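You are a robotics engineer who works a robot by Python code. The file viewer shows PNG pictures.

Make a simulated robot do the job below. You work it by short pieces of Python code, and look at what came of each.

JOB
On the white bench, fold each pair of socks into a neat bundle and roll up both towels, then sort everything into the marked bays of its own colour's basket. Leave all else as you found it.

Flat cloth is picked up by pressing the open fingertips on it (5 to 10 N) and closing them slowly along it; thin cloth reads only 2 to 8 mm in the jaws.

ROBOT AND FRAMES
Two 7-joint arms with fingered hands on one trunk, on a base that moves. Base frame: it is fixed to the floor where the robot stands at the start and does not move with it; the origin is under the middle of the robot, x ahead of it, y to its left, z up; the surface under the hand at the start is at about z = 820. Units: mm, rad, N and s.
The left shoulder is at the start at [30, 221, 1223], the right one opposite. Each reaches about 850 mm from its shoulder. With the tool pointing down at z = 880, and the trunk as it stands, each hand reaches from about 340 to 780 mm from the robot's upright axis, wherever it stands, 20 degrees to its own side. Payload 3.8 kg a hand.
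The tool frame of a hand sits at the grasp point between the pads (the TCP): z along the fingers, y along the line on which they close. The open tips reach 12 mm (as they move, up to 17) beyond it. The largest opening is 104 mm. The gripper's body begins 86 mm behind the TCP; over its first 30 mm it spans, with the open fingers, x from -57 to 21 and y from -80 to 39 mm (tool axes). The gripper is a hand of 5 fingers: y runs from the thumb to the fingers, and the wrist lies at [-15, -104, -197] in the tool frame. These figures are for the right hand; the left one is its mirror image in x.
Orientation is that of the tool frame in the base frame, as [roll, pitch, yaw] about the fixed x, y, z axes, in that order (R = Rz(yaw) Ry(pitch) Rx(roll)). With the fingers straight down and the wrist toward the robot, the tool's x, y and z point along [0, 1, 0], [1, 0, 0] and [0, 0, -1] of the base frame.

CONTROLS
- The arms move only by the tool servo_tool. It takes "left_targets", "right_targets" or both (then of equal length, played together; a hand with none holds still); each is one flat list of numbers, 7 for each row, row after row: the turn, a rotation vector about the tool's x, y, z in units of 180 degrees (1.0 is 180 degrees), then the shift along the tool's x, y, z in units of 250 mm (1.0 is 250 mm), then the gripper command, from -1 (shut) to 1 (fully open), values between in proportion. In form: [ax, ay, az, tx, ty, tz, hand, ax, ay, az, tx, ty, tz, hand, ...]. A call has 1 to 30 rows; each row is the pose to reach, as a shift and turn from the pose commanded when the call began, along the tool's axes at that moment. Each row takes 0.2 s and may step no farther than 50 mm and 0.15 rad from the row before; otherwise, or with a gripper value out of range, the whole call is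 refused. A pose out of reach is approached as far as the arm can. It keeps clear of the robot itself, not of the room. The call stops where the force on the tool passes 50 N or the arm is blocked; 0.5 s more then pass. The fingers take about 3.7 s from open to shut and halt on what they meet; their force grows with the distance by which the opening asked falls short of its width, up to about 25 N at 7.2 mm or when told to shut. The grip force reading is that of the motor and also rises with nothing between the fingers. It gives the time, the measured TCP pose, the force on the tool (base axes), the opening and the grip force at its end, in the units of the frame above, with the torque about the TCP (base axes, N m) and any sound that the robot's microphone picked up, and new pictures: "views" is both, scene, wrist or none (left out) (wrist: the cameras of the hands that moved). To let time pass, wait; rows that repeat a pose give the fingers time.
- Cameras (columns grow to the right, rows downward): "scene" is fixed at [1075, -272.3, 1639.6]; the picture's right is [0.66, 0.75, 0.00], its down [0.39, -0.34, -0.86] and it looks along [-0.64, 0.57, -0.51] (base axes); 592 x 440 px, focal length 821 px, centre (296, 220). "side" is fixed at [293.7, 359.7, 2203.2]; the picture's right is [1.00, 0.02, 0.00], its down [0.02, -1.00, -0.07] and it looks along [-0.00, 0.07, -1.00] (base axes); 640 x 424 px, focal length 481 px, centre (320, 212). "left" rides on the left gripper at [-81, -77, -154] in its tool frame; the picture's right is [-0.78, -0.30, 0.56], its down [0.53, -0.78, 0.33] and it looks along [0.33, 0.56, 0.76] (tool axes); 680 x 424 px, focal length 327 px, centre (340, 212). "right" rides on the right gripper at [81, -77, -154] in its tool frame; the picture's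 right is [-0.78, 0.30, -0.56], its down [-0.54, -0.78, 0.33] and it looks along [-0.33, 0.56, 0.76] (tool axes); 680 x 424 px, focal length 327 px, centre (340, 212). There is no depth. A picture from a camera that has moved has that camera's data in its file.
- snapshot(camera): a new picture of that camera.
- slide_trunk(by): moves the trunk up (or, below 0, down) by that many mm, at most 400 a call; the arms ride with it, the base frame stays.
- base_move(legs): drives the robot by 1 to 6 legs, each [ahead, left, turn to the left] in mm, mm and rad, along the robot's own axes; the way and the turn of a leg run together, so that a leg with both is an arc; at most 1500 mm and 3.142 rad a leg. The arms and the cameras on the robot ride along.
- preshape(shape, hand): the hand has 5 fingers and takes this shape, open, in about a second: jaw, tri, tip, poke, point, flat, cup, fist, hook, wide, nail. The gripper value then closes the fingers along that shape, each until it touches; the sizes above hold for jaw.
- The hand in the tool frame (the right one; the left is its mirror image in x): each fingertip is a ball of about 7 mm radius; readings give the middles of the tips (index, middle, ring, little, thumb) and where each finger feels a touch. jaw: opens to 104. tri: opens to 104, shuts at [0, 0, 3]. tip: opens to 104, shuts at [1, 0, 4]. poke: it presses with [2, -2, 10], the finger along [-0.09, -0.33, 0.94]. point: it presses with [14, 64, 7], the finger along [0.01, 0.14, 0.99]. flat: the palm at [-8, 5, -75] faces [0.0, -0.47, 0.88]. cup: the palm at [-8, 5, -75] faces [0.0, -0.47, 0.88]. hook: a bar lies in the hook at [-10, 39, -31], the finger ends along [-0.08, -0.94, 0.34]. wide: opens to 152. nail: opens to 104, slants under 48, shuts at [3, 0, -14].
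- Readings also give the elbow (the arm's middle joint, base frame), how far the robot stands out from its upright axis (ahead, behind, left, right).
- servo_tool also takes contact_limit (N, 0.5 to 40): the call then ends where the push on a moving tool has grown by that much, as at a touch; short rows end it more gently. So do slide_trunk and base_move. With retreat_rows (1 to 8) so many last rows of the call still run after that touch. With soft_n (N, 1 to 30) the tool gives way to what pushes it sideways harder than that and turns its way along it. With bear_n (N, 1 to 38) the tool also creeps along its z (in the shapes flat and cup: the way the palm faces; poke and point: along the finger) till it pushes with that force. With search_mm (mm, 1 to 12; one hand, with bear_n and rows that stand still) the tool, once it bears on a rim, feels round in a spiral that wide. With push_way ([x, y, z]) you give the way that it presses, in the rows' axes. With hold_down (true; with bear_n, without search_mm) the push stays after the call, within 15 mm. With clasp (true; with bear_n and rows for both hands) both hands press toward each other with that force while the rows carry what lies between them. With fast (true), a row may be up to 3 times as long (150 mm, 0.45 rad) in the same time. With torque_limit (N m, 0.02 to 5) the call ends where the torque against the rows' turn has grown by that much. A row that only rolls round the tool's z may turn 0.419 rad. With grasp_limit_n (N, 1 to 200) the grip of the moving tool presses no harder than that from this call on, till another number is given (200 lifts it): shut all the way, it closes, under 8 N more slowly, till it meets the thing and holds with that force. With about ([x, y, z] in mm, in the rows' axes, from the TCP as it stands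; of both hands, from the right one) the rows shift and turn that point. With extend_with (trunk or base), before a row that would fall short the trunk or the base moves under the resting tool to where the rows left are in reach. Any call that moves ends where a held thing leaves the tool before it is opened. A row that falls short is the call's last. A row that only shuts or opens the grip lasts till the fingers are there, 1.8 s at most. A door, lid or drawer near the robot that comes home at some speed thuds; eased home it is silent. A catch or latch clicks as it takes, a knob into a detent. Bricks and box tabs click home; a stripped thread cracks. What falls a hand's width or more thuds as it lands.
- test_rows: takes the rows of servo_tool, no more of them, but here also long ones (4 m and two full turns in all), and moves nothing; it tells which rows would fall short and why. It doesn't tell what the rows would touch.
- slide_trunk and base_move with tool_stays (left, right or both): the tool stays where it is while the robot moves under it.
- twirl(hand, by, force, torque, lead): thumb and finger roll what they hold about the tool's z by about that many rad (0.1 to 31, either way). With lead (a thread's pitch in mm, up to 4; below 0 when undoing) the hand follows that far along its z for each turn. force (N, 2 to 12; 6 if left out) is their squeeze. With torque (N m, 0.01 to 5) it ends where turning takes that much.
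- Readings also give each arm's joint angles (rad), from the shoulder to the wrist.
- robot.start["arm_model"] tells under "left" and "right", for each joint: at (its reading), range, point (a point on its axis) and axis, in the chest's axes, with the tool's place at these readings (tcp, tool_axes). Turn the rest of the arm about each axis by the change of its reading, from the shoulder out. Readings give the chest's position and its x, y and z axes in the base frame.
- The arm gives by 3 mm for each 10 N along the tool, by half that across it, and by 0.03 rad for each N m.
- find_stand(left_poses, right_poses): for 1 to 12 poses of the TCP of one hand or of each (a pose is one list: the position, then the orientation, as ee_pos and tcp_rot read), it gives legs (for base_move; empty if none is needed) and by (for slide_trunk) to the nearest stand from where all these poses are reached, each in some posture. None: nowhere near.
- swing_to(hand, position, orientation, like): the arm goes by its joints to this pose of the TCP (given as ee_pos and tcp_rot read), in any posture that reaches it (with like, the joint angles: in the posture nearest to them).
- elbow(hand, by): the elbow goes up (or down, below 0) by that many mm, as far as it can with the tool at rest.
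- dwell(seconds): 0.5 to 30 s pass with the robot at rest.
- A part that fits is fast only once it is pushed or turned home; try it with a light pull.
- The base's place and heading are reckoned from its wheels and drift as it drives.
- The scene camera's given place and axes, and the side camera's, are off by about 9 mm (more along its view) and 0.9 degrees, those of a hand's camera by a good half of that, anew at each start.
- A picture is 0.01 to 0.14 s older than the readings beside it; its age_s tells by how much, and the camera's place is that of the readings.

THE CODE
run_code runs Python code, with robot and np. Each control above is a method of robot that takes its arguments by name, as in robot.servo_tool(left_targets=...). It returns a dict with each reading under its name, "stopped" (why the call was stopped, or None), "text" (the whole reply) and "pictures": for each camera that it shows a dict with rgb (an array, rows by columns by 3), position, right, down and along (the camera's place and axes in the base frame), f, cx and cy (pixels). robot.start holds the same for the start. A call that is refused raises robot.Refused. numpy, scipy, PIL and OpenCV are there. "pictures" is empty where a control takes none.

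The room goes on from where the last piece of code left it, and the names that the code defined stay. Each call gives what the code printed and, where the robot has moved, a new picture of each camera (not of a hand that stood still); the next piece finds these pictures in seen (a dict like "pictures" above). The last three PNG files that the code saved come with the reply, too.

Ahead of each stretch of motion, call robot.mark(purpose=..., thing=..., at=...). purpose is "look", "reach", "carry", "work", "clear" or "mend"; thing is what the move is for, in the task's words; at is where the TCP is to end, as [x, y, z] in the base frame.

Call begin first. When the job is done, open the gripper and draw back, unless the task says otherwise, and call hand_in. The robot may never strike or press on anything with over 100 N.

Request:
begin()

```text
The code runs in /workdir/runs/start0.
clock: 0.0
left_ee_pos: [180.1, 673.2, 1108.7]
left_tcp_rot: [3.136, -0.002, 1.564]
left_force: [0.0, 0.0, 0.0]
left_wrist_torque: [0.0, 0.0, 0.0]
left_grip_width: 103.5
left_grasp_force: 0.1
left_shape: jaw
left_fingertips: [[-5.9, 58.6, 3.5], [11.1, 58.4, 4.1], [28.1, 60.2, -0.1], [43.4, 56.6, -19.4], [0.3, -58.9, 1.8]]
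left_joint angles: [-0.7, 0.913, 1.641, 1.592, 1.484, -1.765, -0.653]
left_elbow: [-79.0, 470.0, 1112.8]
right_ee_pos: [360.6, 39.6, 990.3]
right_tcp_rot: [3.138, 0.003, 1.578]
right_force: [0.0, 0.0, 0.0]
right_wrist_torque: [0.0, 0.0, 0.0]
right_grip_width: 103.7
right_grasp_force: 0.0
right_shape: jaw
right_fingertips: [[5.7, 57.8, 3.0], [-10.0, 58.9, 3.3], [-29.0, 59.0, -0.2], [-42.3, 56.8, -19.2], [0.1, -59.1, 2.0]]
right_joint angles: [0.363, -0.096, -0.852, 2.201, -0.358, -2.004, 0.642]
right_elbow: [132.0, -171.2, 953.1]
trunk travel left (down, up): [-297.0, 159.0]
robot x, y, heading: [1.3, 3.4, 0.001]
stands out: [440.0, 320.0, 740.0, 300.0]
chest position: [-10.0, 0.3, 1225.6]
chest axes: [[0.9977, 0.0, -0.0684], [0.0, 1.0, -0.0002], [0.0684, 0.0002, 0.9977]]
at 0 s; pictures: scene, right, left, side
```

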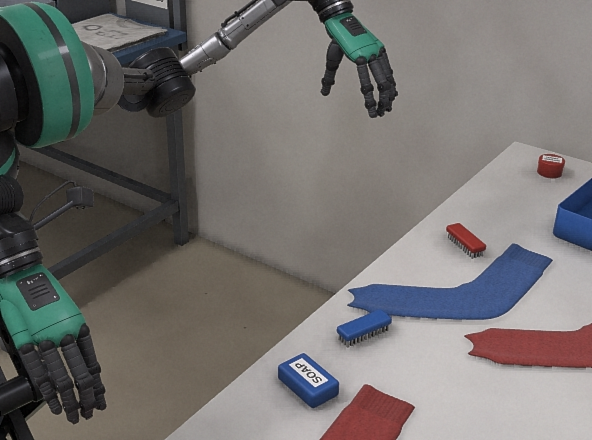

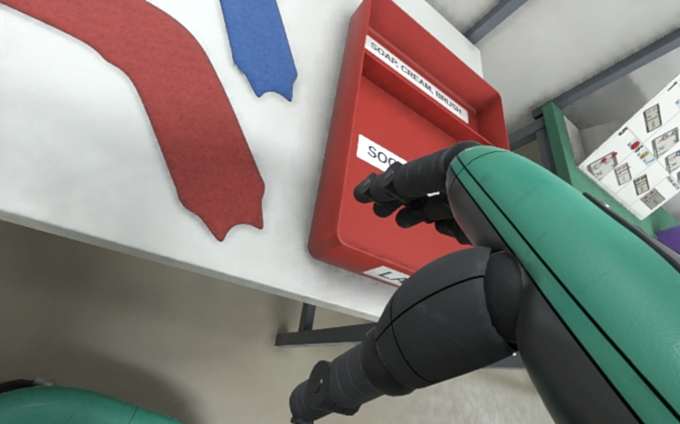

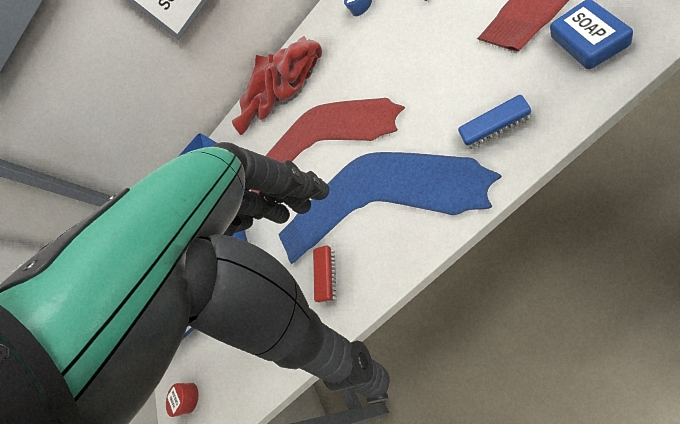

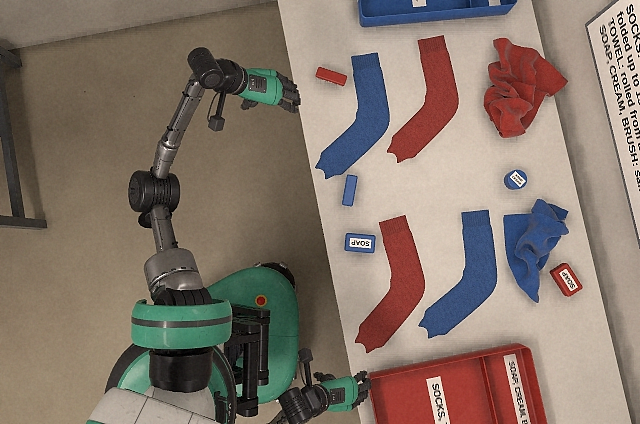

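```python
from PIL import Image
import cv2
print(robot.start.keys())
P=robot.start['pictures']
for k,v in P.items():
    print(k,{a:(np.round(b,3).tolist() if a!='rgb' else b.shape) for a,b in v.items()})
    Image.fromarray(v['rgb']).save(f's0_{k}.png')
print(robot.start['arm_model'])
im=Image.fromarray(P['side']['rgb'])
im.resize((1920,1272),Image.LANCZOS).save('a.png')
im.crop((540,0,640,280)).rotate(75,expand=True,resample=Image.BICUBIC).resize((1200,700),Image.LANCZOS).save('b.png')
```

```text
dict_keys(['stopped', 'text', 'clock', 'left_ee_pos', 'left_tcp_rot', 'left_force', 'left_wrist_torque', 'left_grip_width', 'left_grasp_force', 'left_shape', 'left_fingertips', 'left_joint angles', 'left_elbow', 'right_ee_pos', 'right_tcp_rot', 'right_force', 'right_wrist_torque', 'right_grip_width', 'right_grasp_force', 'right_shape', 'right_fingertips', 'right_joint angles', 'right_elbow', 'trunk travel left (down, up)', 'robot x, y, heading', 'stands out', 'chest position', 'chest axes', 'pictures', 'arm_model'])
scene {'position': [1075.0, -272.3, 1639.6], 'right': [0.662, 0.749, 0.0], 'down': [0.385, -0.341, -0.858], 'along': [-0.642, 0.568, -0.514], 'f': 821.1, 'cx': 296.0, 'cy': 220.0, 'age_s': 0.077, 'rgb': (440, 592, 3)}
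right {'position': [282.8, 121.2, 1143.6], 'right': [0.301, -0.771, 0.561], 'down': [-0.771, -0.543, -0.333], 'along': [0.561, -0.333, -0.758], 'f': 327.3, 'cx': 340.0, 'cy': 212.0, 'age_s': 0.024, 'rgb': (424, 680, 3)}
left {'position': [102.5, 592.1, 1263.2], 'right': [-0.297, -0.774, -0.559], 'down': [-0.772, 0.539, -0.338], 'along': [0.563, 0.331, -0.758], 'f': 327.3, 'cx': 340.0, 'cy': 212.0, 'age_s': 0.018, 'rgb': (424, 680, 3)}
side {'position': [293.7, 359.7, 2203.2], 'right': [1.0, 0.017, 0.0], 'down': [0.017, -0.997, -0.071], 'along': [-0.001, 0.071, -0.998], 'f': 480.7, 'cx': 320.0, 'cy': 212.0, 'age_s': 0.1, 'rgb': (424, 640, 3)}
{'left': {'at': [-0.699, 0.91298, 1.64096, 1.59244, 1.48353, -1.76435, -0.65345], 'range': [[-1.15192, 2.96706], [-0.40143, 2.56563], [-2.56563, 2.56563], [0.03491, 2.51327], [-2.86234, 2.86234], [-2.00713, 2.00713], [-3.00197, 3.00197]], 'point': [[39.9, 151.9, 0.3], [39.9, 220.9, 0.3], [5.4, 290.2, -40.7], [-61.5, 470.0, -117.1], [-24.3, 556.0, -61.3], [78.9, 688.1, 85.8], [115.2, 687.9, 44.5]], 'axis': [[0.0, -1.0, -0.0002], [0.7655, 0.0001, -0.6434], [0.3933, -0.7915, 0.4678], [0.7993, 0.043, -0.5993], [-0.4627, -0.5924, -0.6596], [0.4516, -0.7977, 0.3996], [-0.6596, 0.0031, 0.7516]], 'slides': [False, False, False, False, False, False, False], 'tcp': [197.6, 672.7, -103.2], 'tool_axes': [[0.0067, 1.0, 0.0017], [0.9972, -0.0068, 0.0745], [0.0745, 0.0012, -0.9972]]}, 'right': {'at': [0.36373, -0.09617, -0.85102, 2.20069, -0.35849, -2.00364, 0.64193], 'range': [[-1.15192, 2.96706], [-0.40143, 2.56563], [-2.56563, 2.56563], [0.03491, 2.51327], [-2.86234, 2.86234], [-2.00713, 2.00713], [-3.00197, 3.00197]], 'point': [[39.9, -152.3, 0.2], [39.9, -221.3, 0.2], [70.9, -212.9, -81.3], [160.8, -171.1, -262.5], [207.7, -98.2, -196.3], [267.6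, 24.0, -19.7], [303.7, 24.1, -61.1]], 'axis': [[0.0, -1.0, -0.0002], [-0.9346, 0.0001, -0.3558], [0.3541, 0.0962, -0.9302], [0.7253, -0.6561, 0.2082], [0.2684, 0.5481, 0.7921], [0.4568, -0.7964, 0.3963], [0.6573, 0.002, -0.7536]], 'slides': [False, False, False, False, False, False, False], 'tcp': [385.7, 39.2, -209.0], 'tool_axes': [[-0.0071, 1.0, -0.0035], [0.9974, 0.0073, 0.0714], [0.0714, -0.003, -0.9974]]}}
at 0 s; pictures: s0_side.png, a.png, b.png
```

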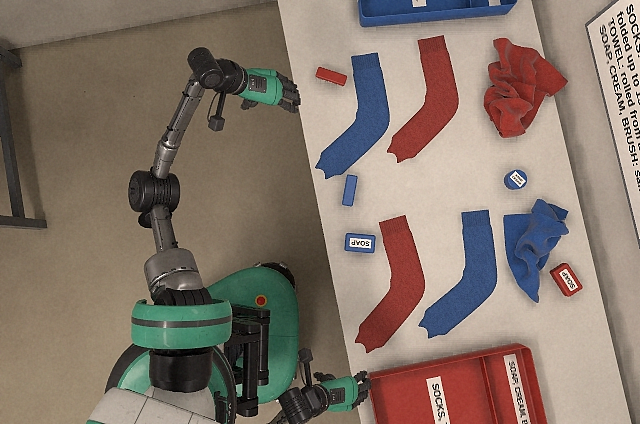

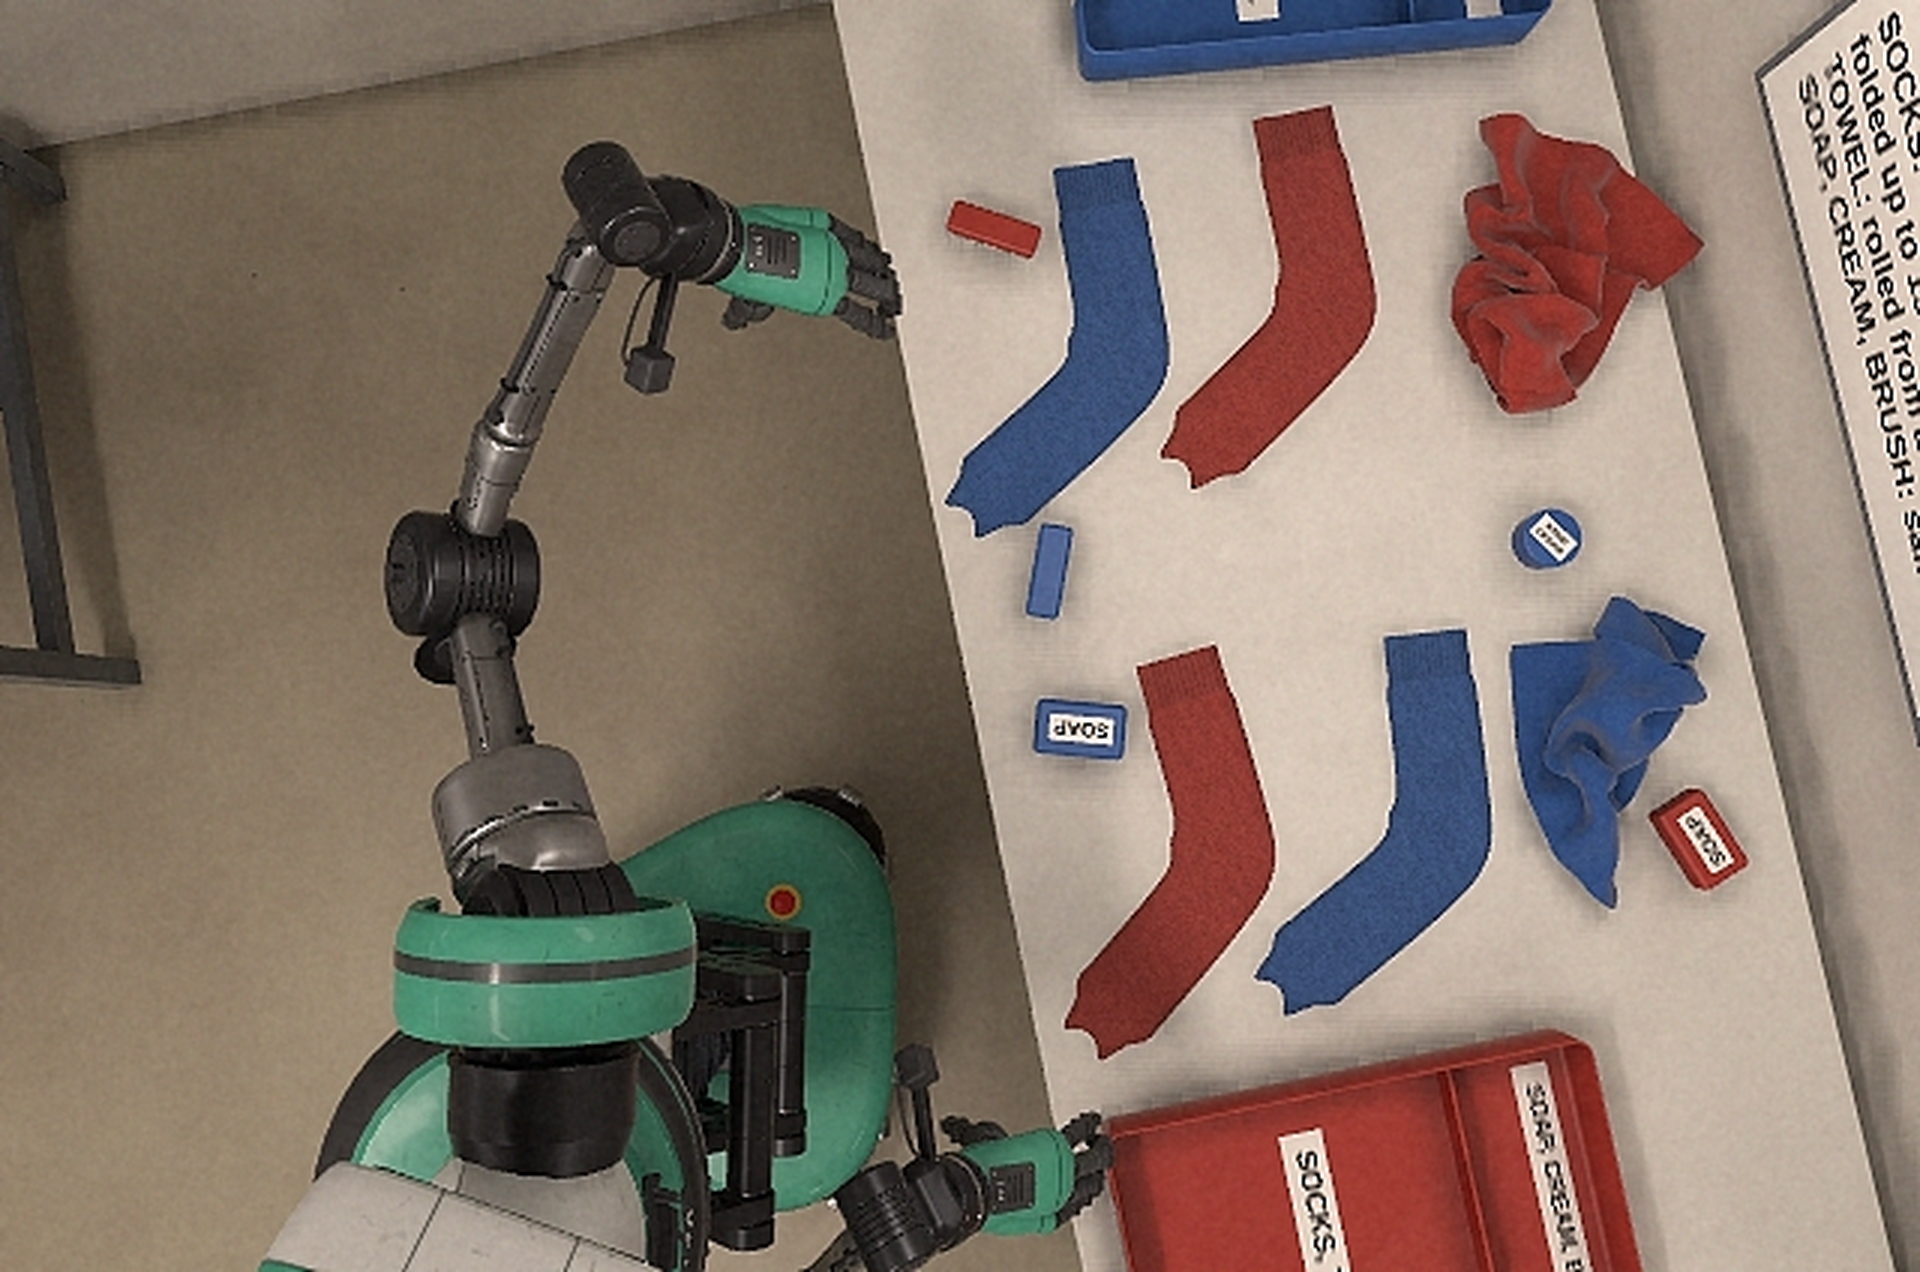

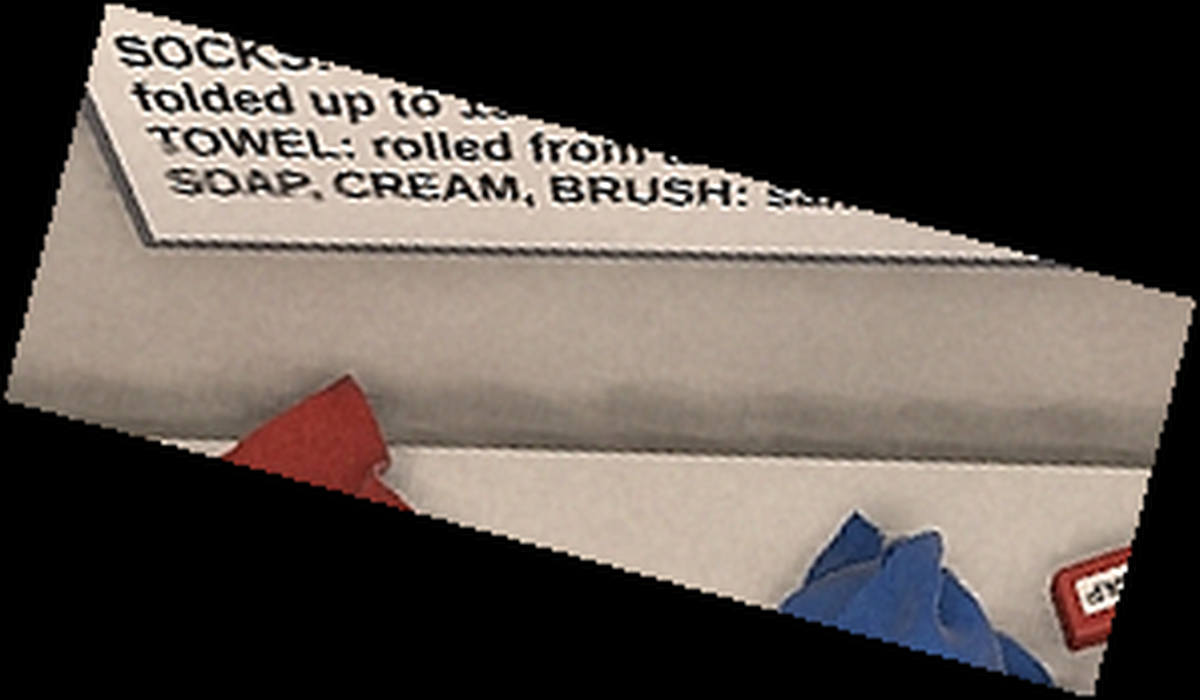

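```python
from scipy.spatial.transform import Rotation as Rot
from PIL import ImageDraw
def cam(c): return np.array(c['position'],float),np.array([c['right'],c['down'],c['along']],float),c['f'],c['cx'],c['cy']
def ray(c,u,v):
    p,A,f,cx,cy=cam(c); d=A.T@np.array([(u-cx)/f,(v-cy)/f,1.]); return p,d/np.linalg.norm(d)
def p2w(c,u,v,z=820):
    p,d=ray(c,u,v); return p+d*(z-p[2])/d[2]
def w2p(c,X):
    p,A,f,cx,cy=cam(c); q=(np.asarray(X,float)-p)@A.T; return np.stack([cx+f*q[...,0]/q[...,2],cy+f*q[...,1]/q[...,2]],-1)
def tri(obs):
    M=np.zeros((3,3));b=np.zeros(3)
    for c,u,v in obs:
        p,d=ray(c,u,v);N=np.eye(3)-np.outer(d,d);M+=N;b+=N@p
    X=np.linalg.solve(M,b)
    return X,[np.round(w2p(c,X)-[u,v],1).tolist() for c,u,v in obs]
S=P['side']
for n,uv in dict(f0=(832/3,0),f1=(1082/3,1271/3),b0=(1595/3,0),b1=(1890/3,1271/3),sg0=(1757/3,75/3)).items(): print(n,p2w(S,*uv).round())
print('corner',p2w(P['scene'],515,142).round(), p2w(P['scene'],165,439).round())
print('blue soap',tri([(S,1080/3,730/3),(P['scene'],309,374),(P['left'],591,27)]))
print('blue toe1',tri([(S,947/3,501/3),(P['scene'],348,291),(P['left'],501,176)]))
print('blue cuff',tri([(S,1055/3,170/3),(P['scene'],515,243),(P['left'],291,263)]))
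print('red toe',tri([(S,1066/3,1026/3),(P['right'],221,241)]))
print('red toe',tri([(S,1102/3,1059/3),(P['right'],262,228)]))
print('red cream',tri([(P['scene'],551,160),(P['left'],178,400)]))
for k in ['scene','left','right']:
    Image.fromarray(P[k]['rgb']).resize((P[k]['rgb'].shape[1]*2,P[k]['rgb'].shape[0]*2),Image.LANCZOS).save(f'{k}.png')
```

```text
f0 [ 154. 1089.  820.]
f1 [ 416. -133.  820.]
b0 [ 912. 1102.  820.]
b1 [1169. -120.  820.]
sg0 [1071. 1028.  820.]
corner [ 123. 1243.  820.] [363. 122. 820.]
blue soap (array([412.42916528, 356.23603748, 842.74056581]), [[2.0, 4.8], [9.0, -6.5], [5.8, 8.0]])
blue toe1 (array([292.60149637, 556.86139953, 840.07196555]), [[5.1, 10.1], [9.0, -10.5], [2.1, 18.0]])
blue cuff (array([381.33438686, 905.73244582, 823.95509584]), [[1.3, 4.1], [7.4, -6.3], [4.7, 5.3]])
red toe (array([397.17447671,  93.52012305, 845.64645681]), [[0.3, 0.9], [-2.9, -0.5]])
red toe (array([429.973663  ,  65.49924619, 847.48012247]), [[0.1, 0.5], [-1.4, -0.6]])
red cream (array([ 257.77422646, 1188.20052943,  855.16826865]), [[3.2, -5.1], [7.7, -1.0]])
at 0 s; pictures: scene.png, left.png, right.png
```

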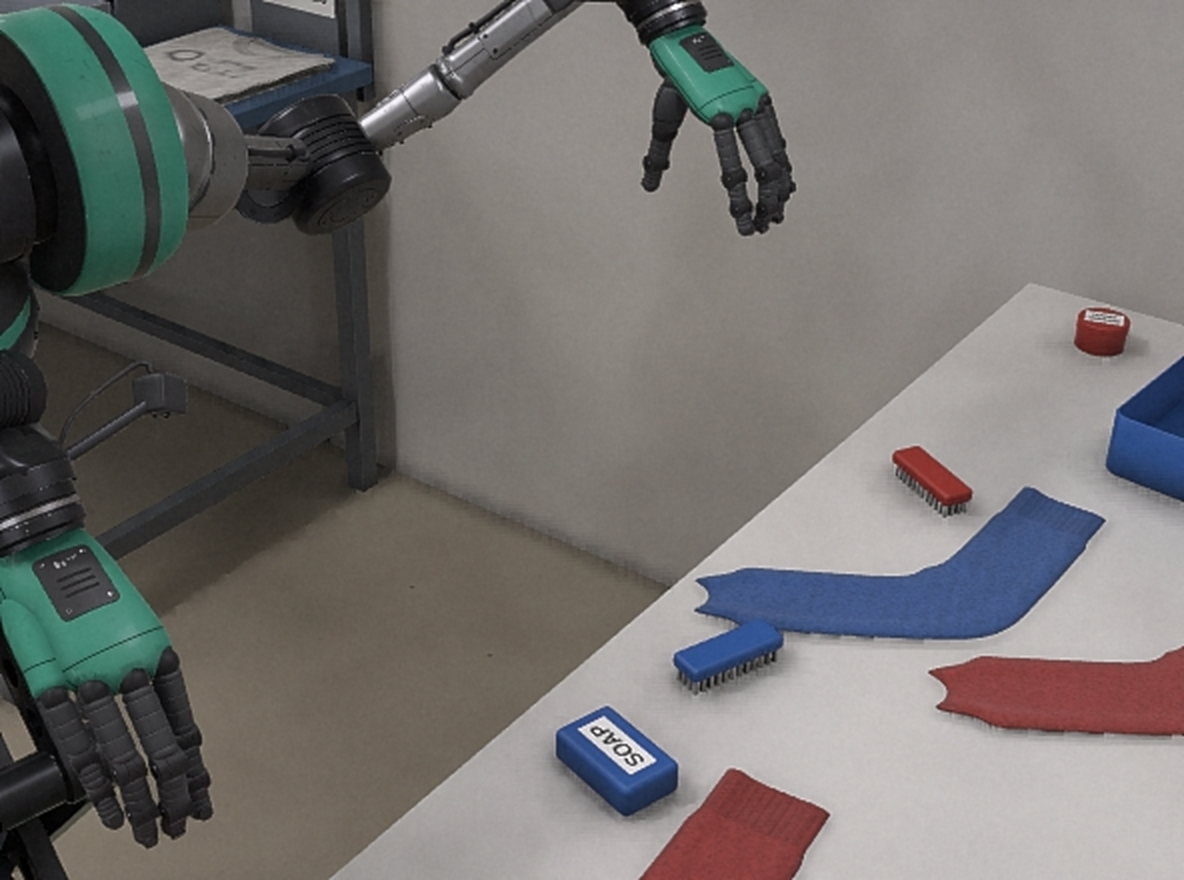

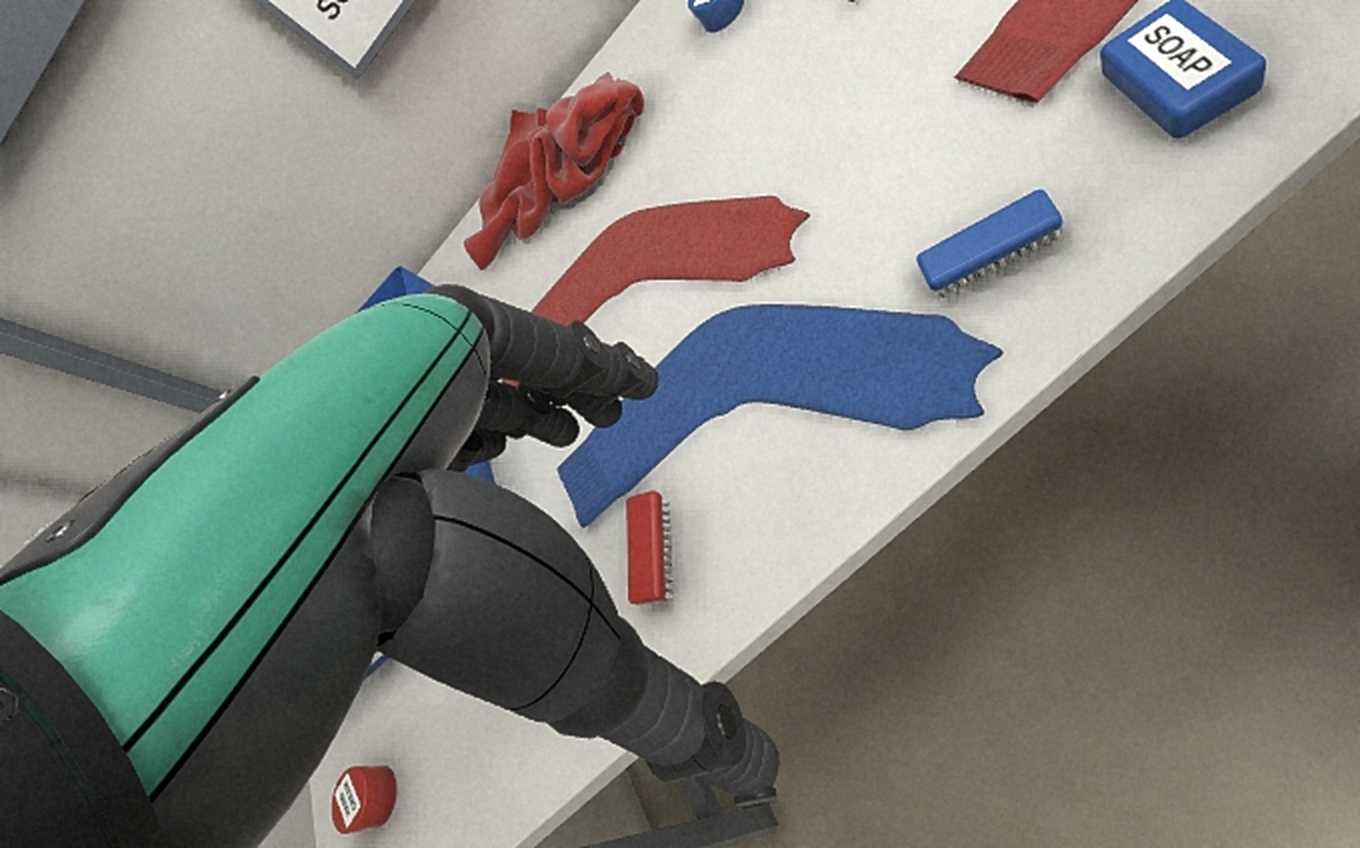

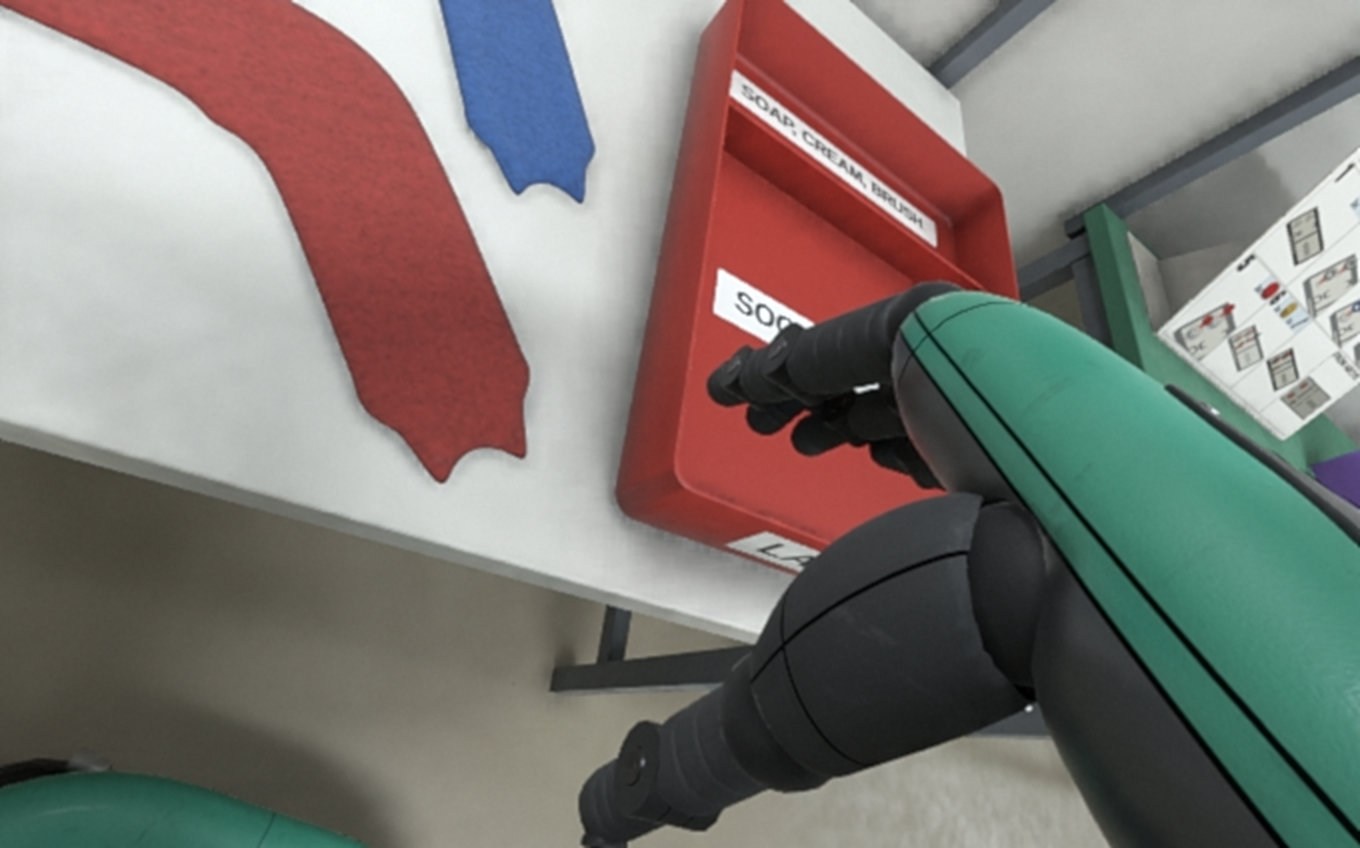

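```python
print('sign corner',tri([(S,1757/3,75/3),(P['left'],357/2,77/2)]))
print('wall floor',p2w(P['scene'],398/2,470/2,0).round(),p2w(P['scene'],670/2,587/2,0).round(), p2w(S,40/3,150/3,0).round(),p2w(S,830/3,3/3,0).round())
print('base front',p2w(S,895/3,1000/3,200).round(),p2w(S,895/3,1000/3,300).round(),'knee',p2w(S,810/3,1000/3,600).round(),p2w(S,810/3,1000/3,800).round())
print('other table leg',p2w(S,138/3,680/3,0).round(),p2w(S,60/3,195/3,0).round())
print('leg right',p2w(P['right'],553/2,690/2,0).round(), p2w(P['right'],960/2,100/2,820).round())
print('leg left',p2w(P['left'],777/2,815/2,0).round())
TH=0.21
U=np.array([np.cos(TH),np.sin(TH),0]);V=np.array([-np.sin(TH),np.cos(TH),0]);Z=np.array([0,0,1.])
def B(u,v,z): return u*U+v*V+z*Z
def toB(X): X=np.asarray(X,float); return np.stack([X@U,X@V,X@Z],-1)
def ortho(c,u0=300,u1=1200,v0=-450,v1=1300,z=820,s=1.0,grid=100):
    # picture: up = +u, left = +v
    vv,uu=np.meshgrid(v1-np.arange(int((v1-v0)*s))/s,u1-np.arange(int((u1-u0)*s))/s)
    X=uu[...,None]*U+vv[...,None]*V+z*Z
    q=w2p(c,X).astype(np.float32)
    dep=(X-np.array(c['position']))@np.array(c['along'])
    q[dep<1]=-10
    im=cv2.remap(c['rgb'],q[...,0]-0.5,q[...,1]-0.5,cv2.INTER_CUBIC)
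    im=Image.fromarray(im);d=ImageDraw.Draw(im,'RGBA')
    if grid:
        for u in range(int(np.ceil(u0/grid))*grid,int(u1),grid):
            d.line([(0,(u1-u)*s),(im.width,(u1-u)*s)],fill=(0,160,0,90));d.text((2,(u1-u)*s),str(u),fill=(0,0,0,255),font_size=14)
        for v in range(int(np.ceil(v0/grid))*grid,int(v1),grid):
            d.line([((v1-v)*s,0),((v1-v)*s,im.height)],fill=(0,160,0,90));d.text(((v1-v)*s+2,2),str(v),fill=(0,0,0,255),font_size=14)
    return im
ortho(S).save('a.png');ortho(P['left']).save('b.png');ortho(P['right']).save('c.png')
```

```text
sign corner (array([ 950.81570064,  920.25209807, 1034.03446592]), [[0.2, 1.6], [-1.4, 1.0]])
wall floor [-1133.  1192.     0.] [-525. 1318.    0.] [-1166.  1256.     0.] [  68. 1516.    0.]
base front [211.   2. 200.] [215.  20. 300.] knee [134.  72. 600.] [154. 107. 800.]
other table leg [-964.  428.    0.] [-1130.  1185.     0.]
leg right [ 499. -340.    0.] [1265. -240.  820.]
leg left [ 172. 1244.   -0.]
at 0 s; pictures: a.png, b.png, c.png
```

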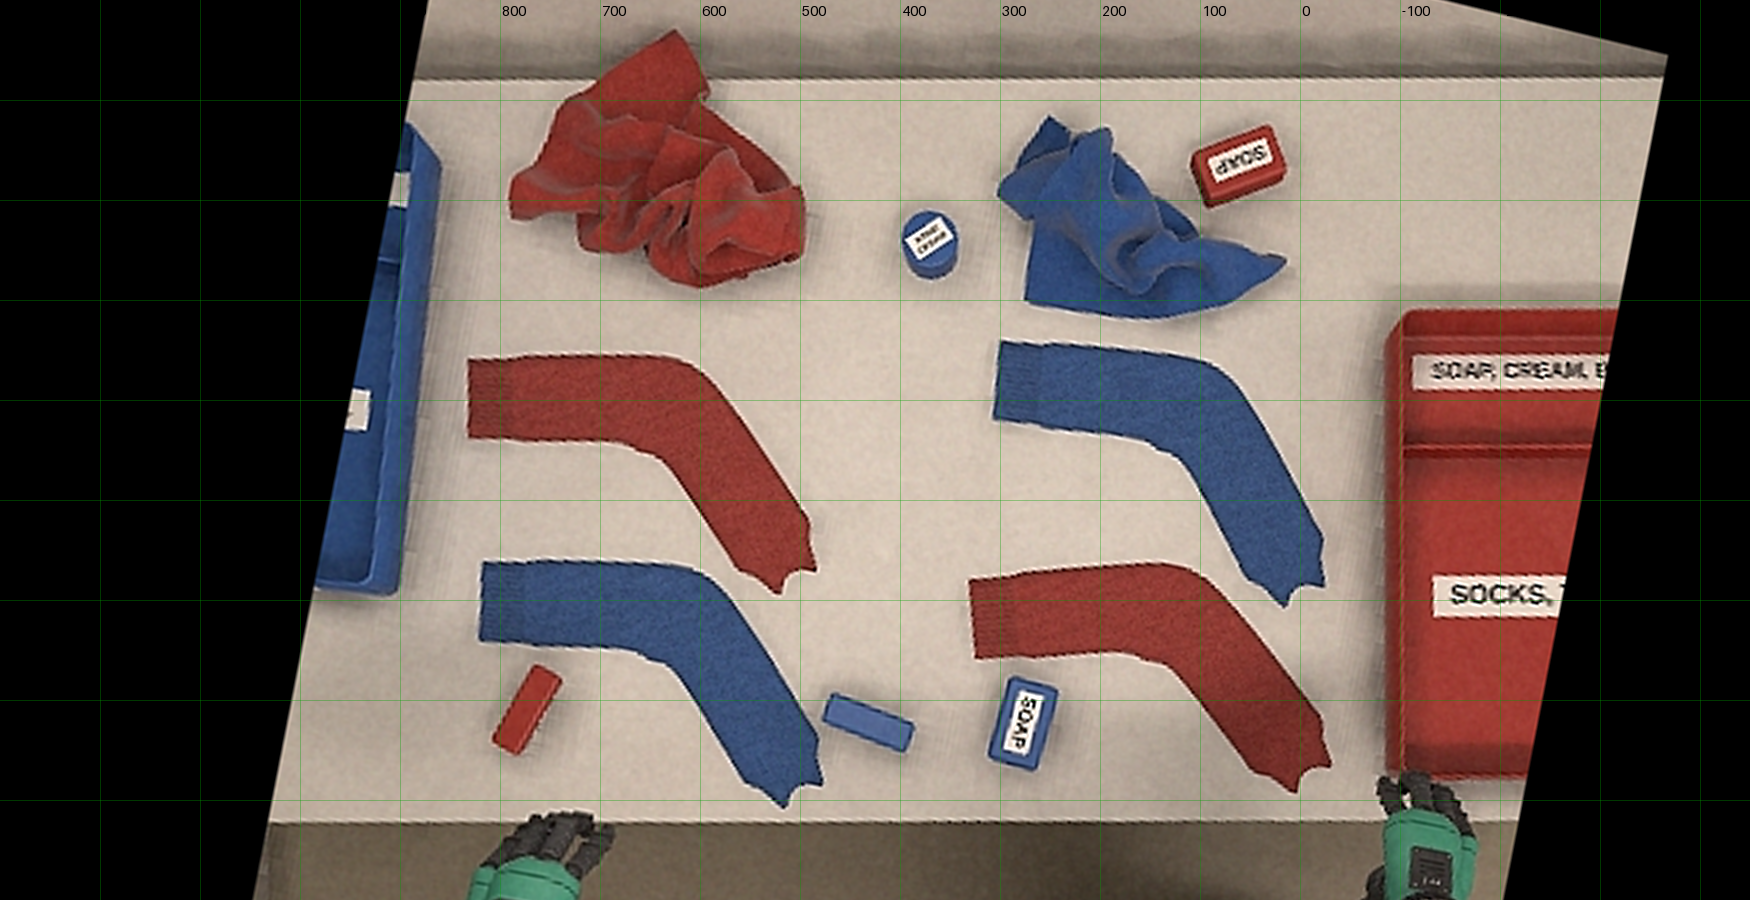

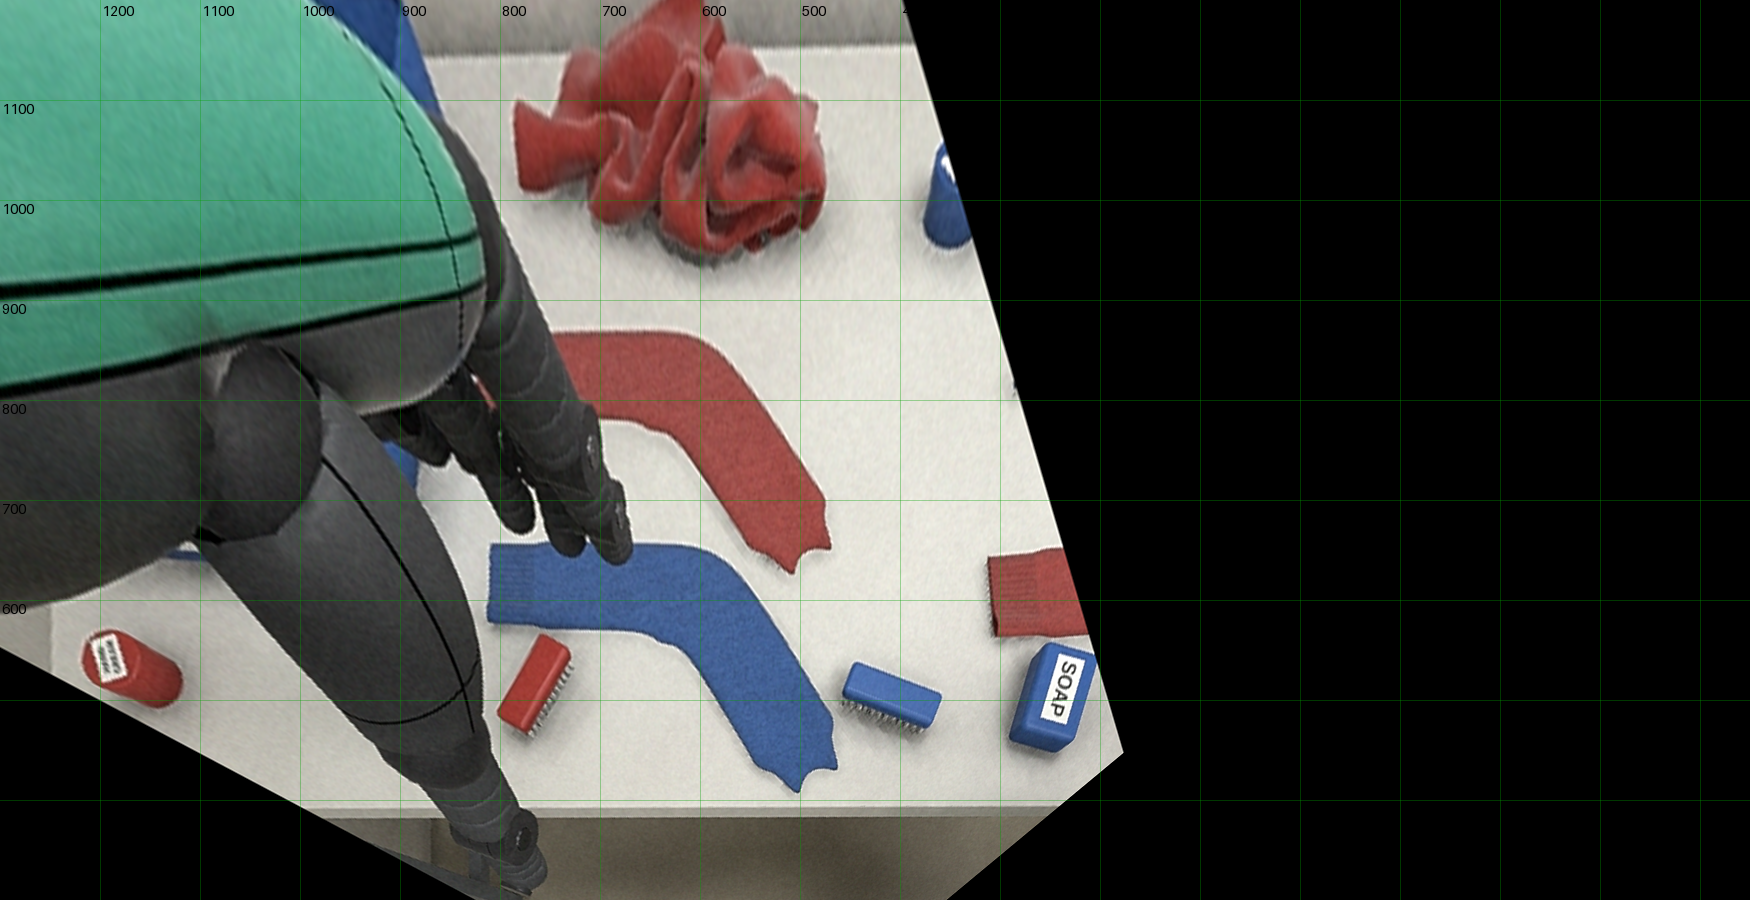

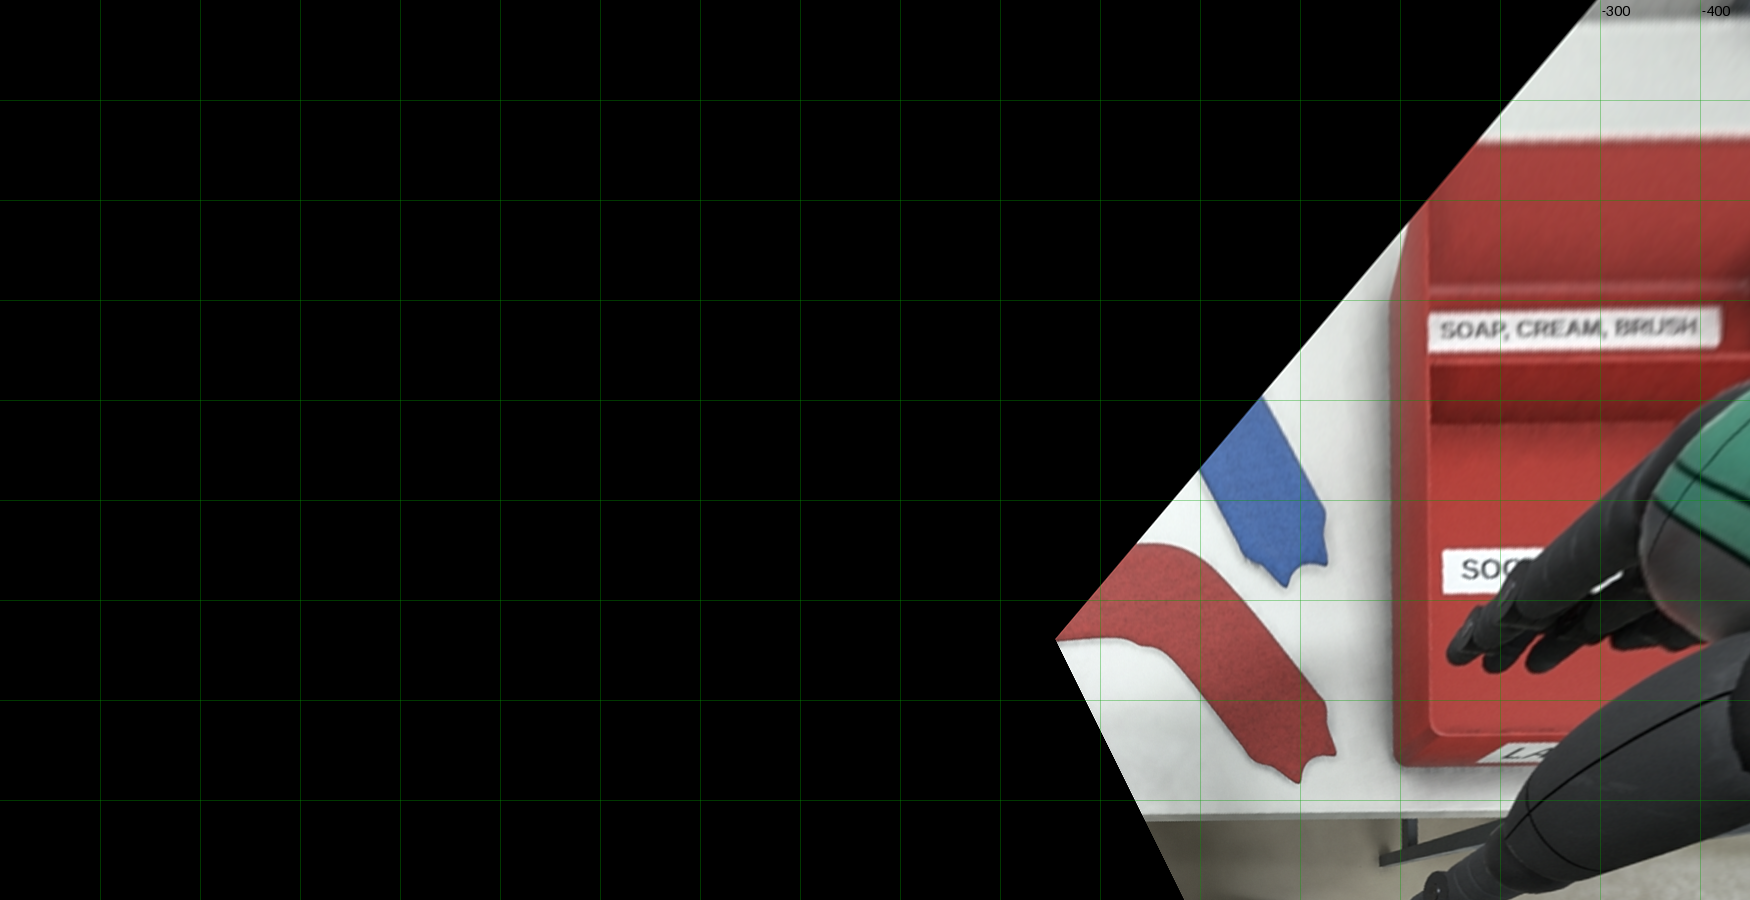

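```python
ST={'r':robot.start}
def upd(r):
    ST['r']=r; return r
def pose(h):
    r=ST['r']; return np.array(r[h+'_ee_pos'],float),Rot.from_euler('xyz',r[h+'_tcp_rot']).as_matrix()
def show(r=None,hs=('left','right')):
    r=r or ST['r']
    print('t',r['clock'],'stopped',r['stopped'],'| base',np.round(toB([*r['robot x, y, heading'][:2],0])[:2]),r['robot x, y, heading'][2],'chest',np.round(toB(r['chest position'])))
    for h in hs:
        print(' ',h,'uvz',np.round(toB(r[h+'_ee_pos']),1),'rot',r[h+'_tcp_rot'],'F',r[h+'_force'],'w',r[h+'_grip_width'],'g',r[h+'_grasp_force'],'q',np.round(r[h+'_joint angles'],2),'elb',np.round(toB(r[h+'_elbow'])))
def drive(u,v,th=TH,**kw):
    x,y,h=ST['r']['robot x, y, heading']; d=(B(u,v,0)-[x,y,0])[:2]; dt=th-h
    a=h+dt/2; k=np.sinc(dt/2/np.pi)
    leg=[float((d[0]*np.cos(a)+d[1]*np.sin(a))/k),float((-d[0]*np.sin(a)+d[1]*np.cos(a))/k),float(dt)]
    return upd(robot.base_move(legs=[leg],**kw))
robot.mark(purpose='reach',thing='socks',at=B(470,440,990).tolist())
r=drive(110,400);show();print(r['text'])
```

```text
t 3.1 stopped None | base [105. 393.] 0.217 chest [  94.  390. 1226.]
  left uvz [ 278.4 1064.8 1110. ] rot [3.135, -0.002, 1.782] F [0.1, -0.4, 0.0] w 103.5 g 0.1 q [-0.7   0.92  1.64  1.59  1.48 -1.76 -0.65] elb [  21.  862. 1113.]
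  right uvz [464.4 433.1 990.2] rot [3.138, 0.002, 1.797] F [0.0, 0.2, 0.3] w 103.7 g 0.1 q [ 0.36 -0.1  -0.85  2.2  -0.36 -2.    0.64] elb [239. 222. 953.]
clock: 3.1
left_ee_pos: [50.3, 1099.4, 1110.0]
left_tcp_rot: [3.135, -0.002, 1.782]
left_force: [0.1, -0.4, 0.0]
left_wrist_torque: [0.04, 0.0, 0.01]
left_grip_width: 103.5
left_grasp_force: 0.1
left_shape: jaw
left_fingertips: [[-5.9, 58.6, 3.5], [11.1, 58.4, 4.1], [28.1, 60.2, -0.1], [43.4, 56.6, -19.4], [0.3, -58.9, 1.8]]
left_joint angles: [-0.7, 0.915, 1.641, 1.592, 1.484, -1.765, -0.653]
left_elbow: [-159.0, 847.0, 1112.8]
right_ee_pos: [363.9, 520.4, 990.2]
right_tcp_rot: [3.138, 0.002, 1.797]
right_force: [0.0, 0.2, 0.3]
right_wrist_torque: [-0.05, 0.01, -0.01]
right_grip_width: 103.7
right_grasp_force: 0.1
right_shape: jaw
right_fingertips: [[5.7, 57.8, 3.0], [-10.0, 58.9, 3.3], [-29.0, 59.0, -0.2], [-42.3, 56.8, -19.2], [0.1, -59.1, 2.0]]
right_joint angles: [0.363, -0.096, -0.852, 2.199, -0.36, -2.004, 0.642]
right_elbow: [187.1, 266.9, 953.0]
trunk travel left (down, up): [-297.0, 159.0]
robot x, y, heading: [21.1, 406.1, 0.217]
stands out: [440.0, 360.0, 740.0, 340.0]
chest position: [10.7, 401.2, 1225.6]
chest axes: [[0.9739, 0.2167, -0.0678], [-0.2171, 0.9761, 0.0012], [0.0664, 0.0136, 0.9977]]
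at 3 s; pictures: scene, right, left, side
```

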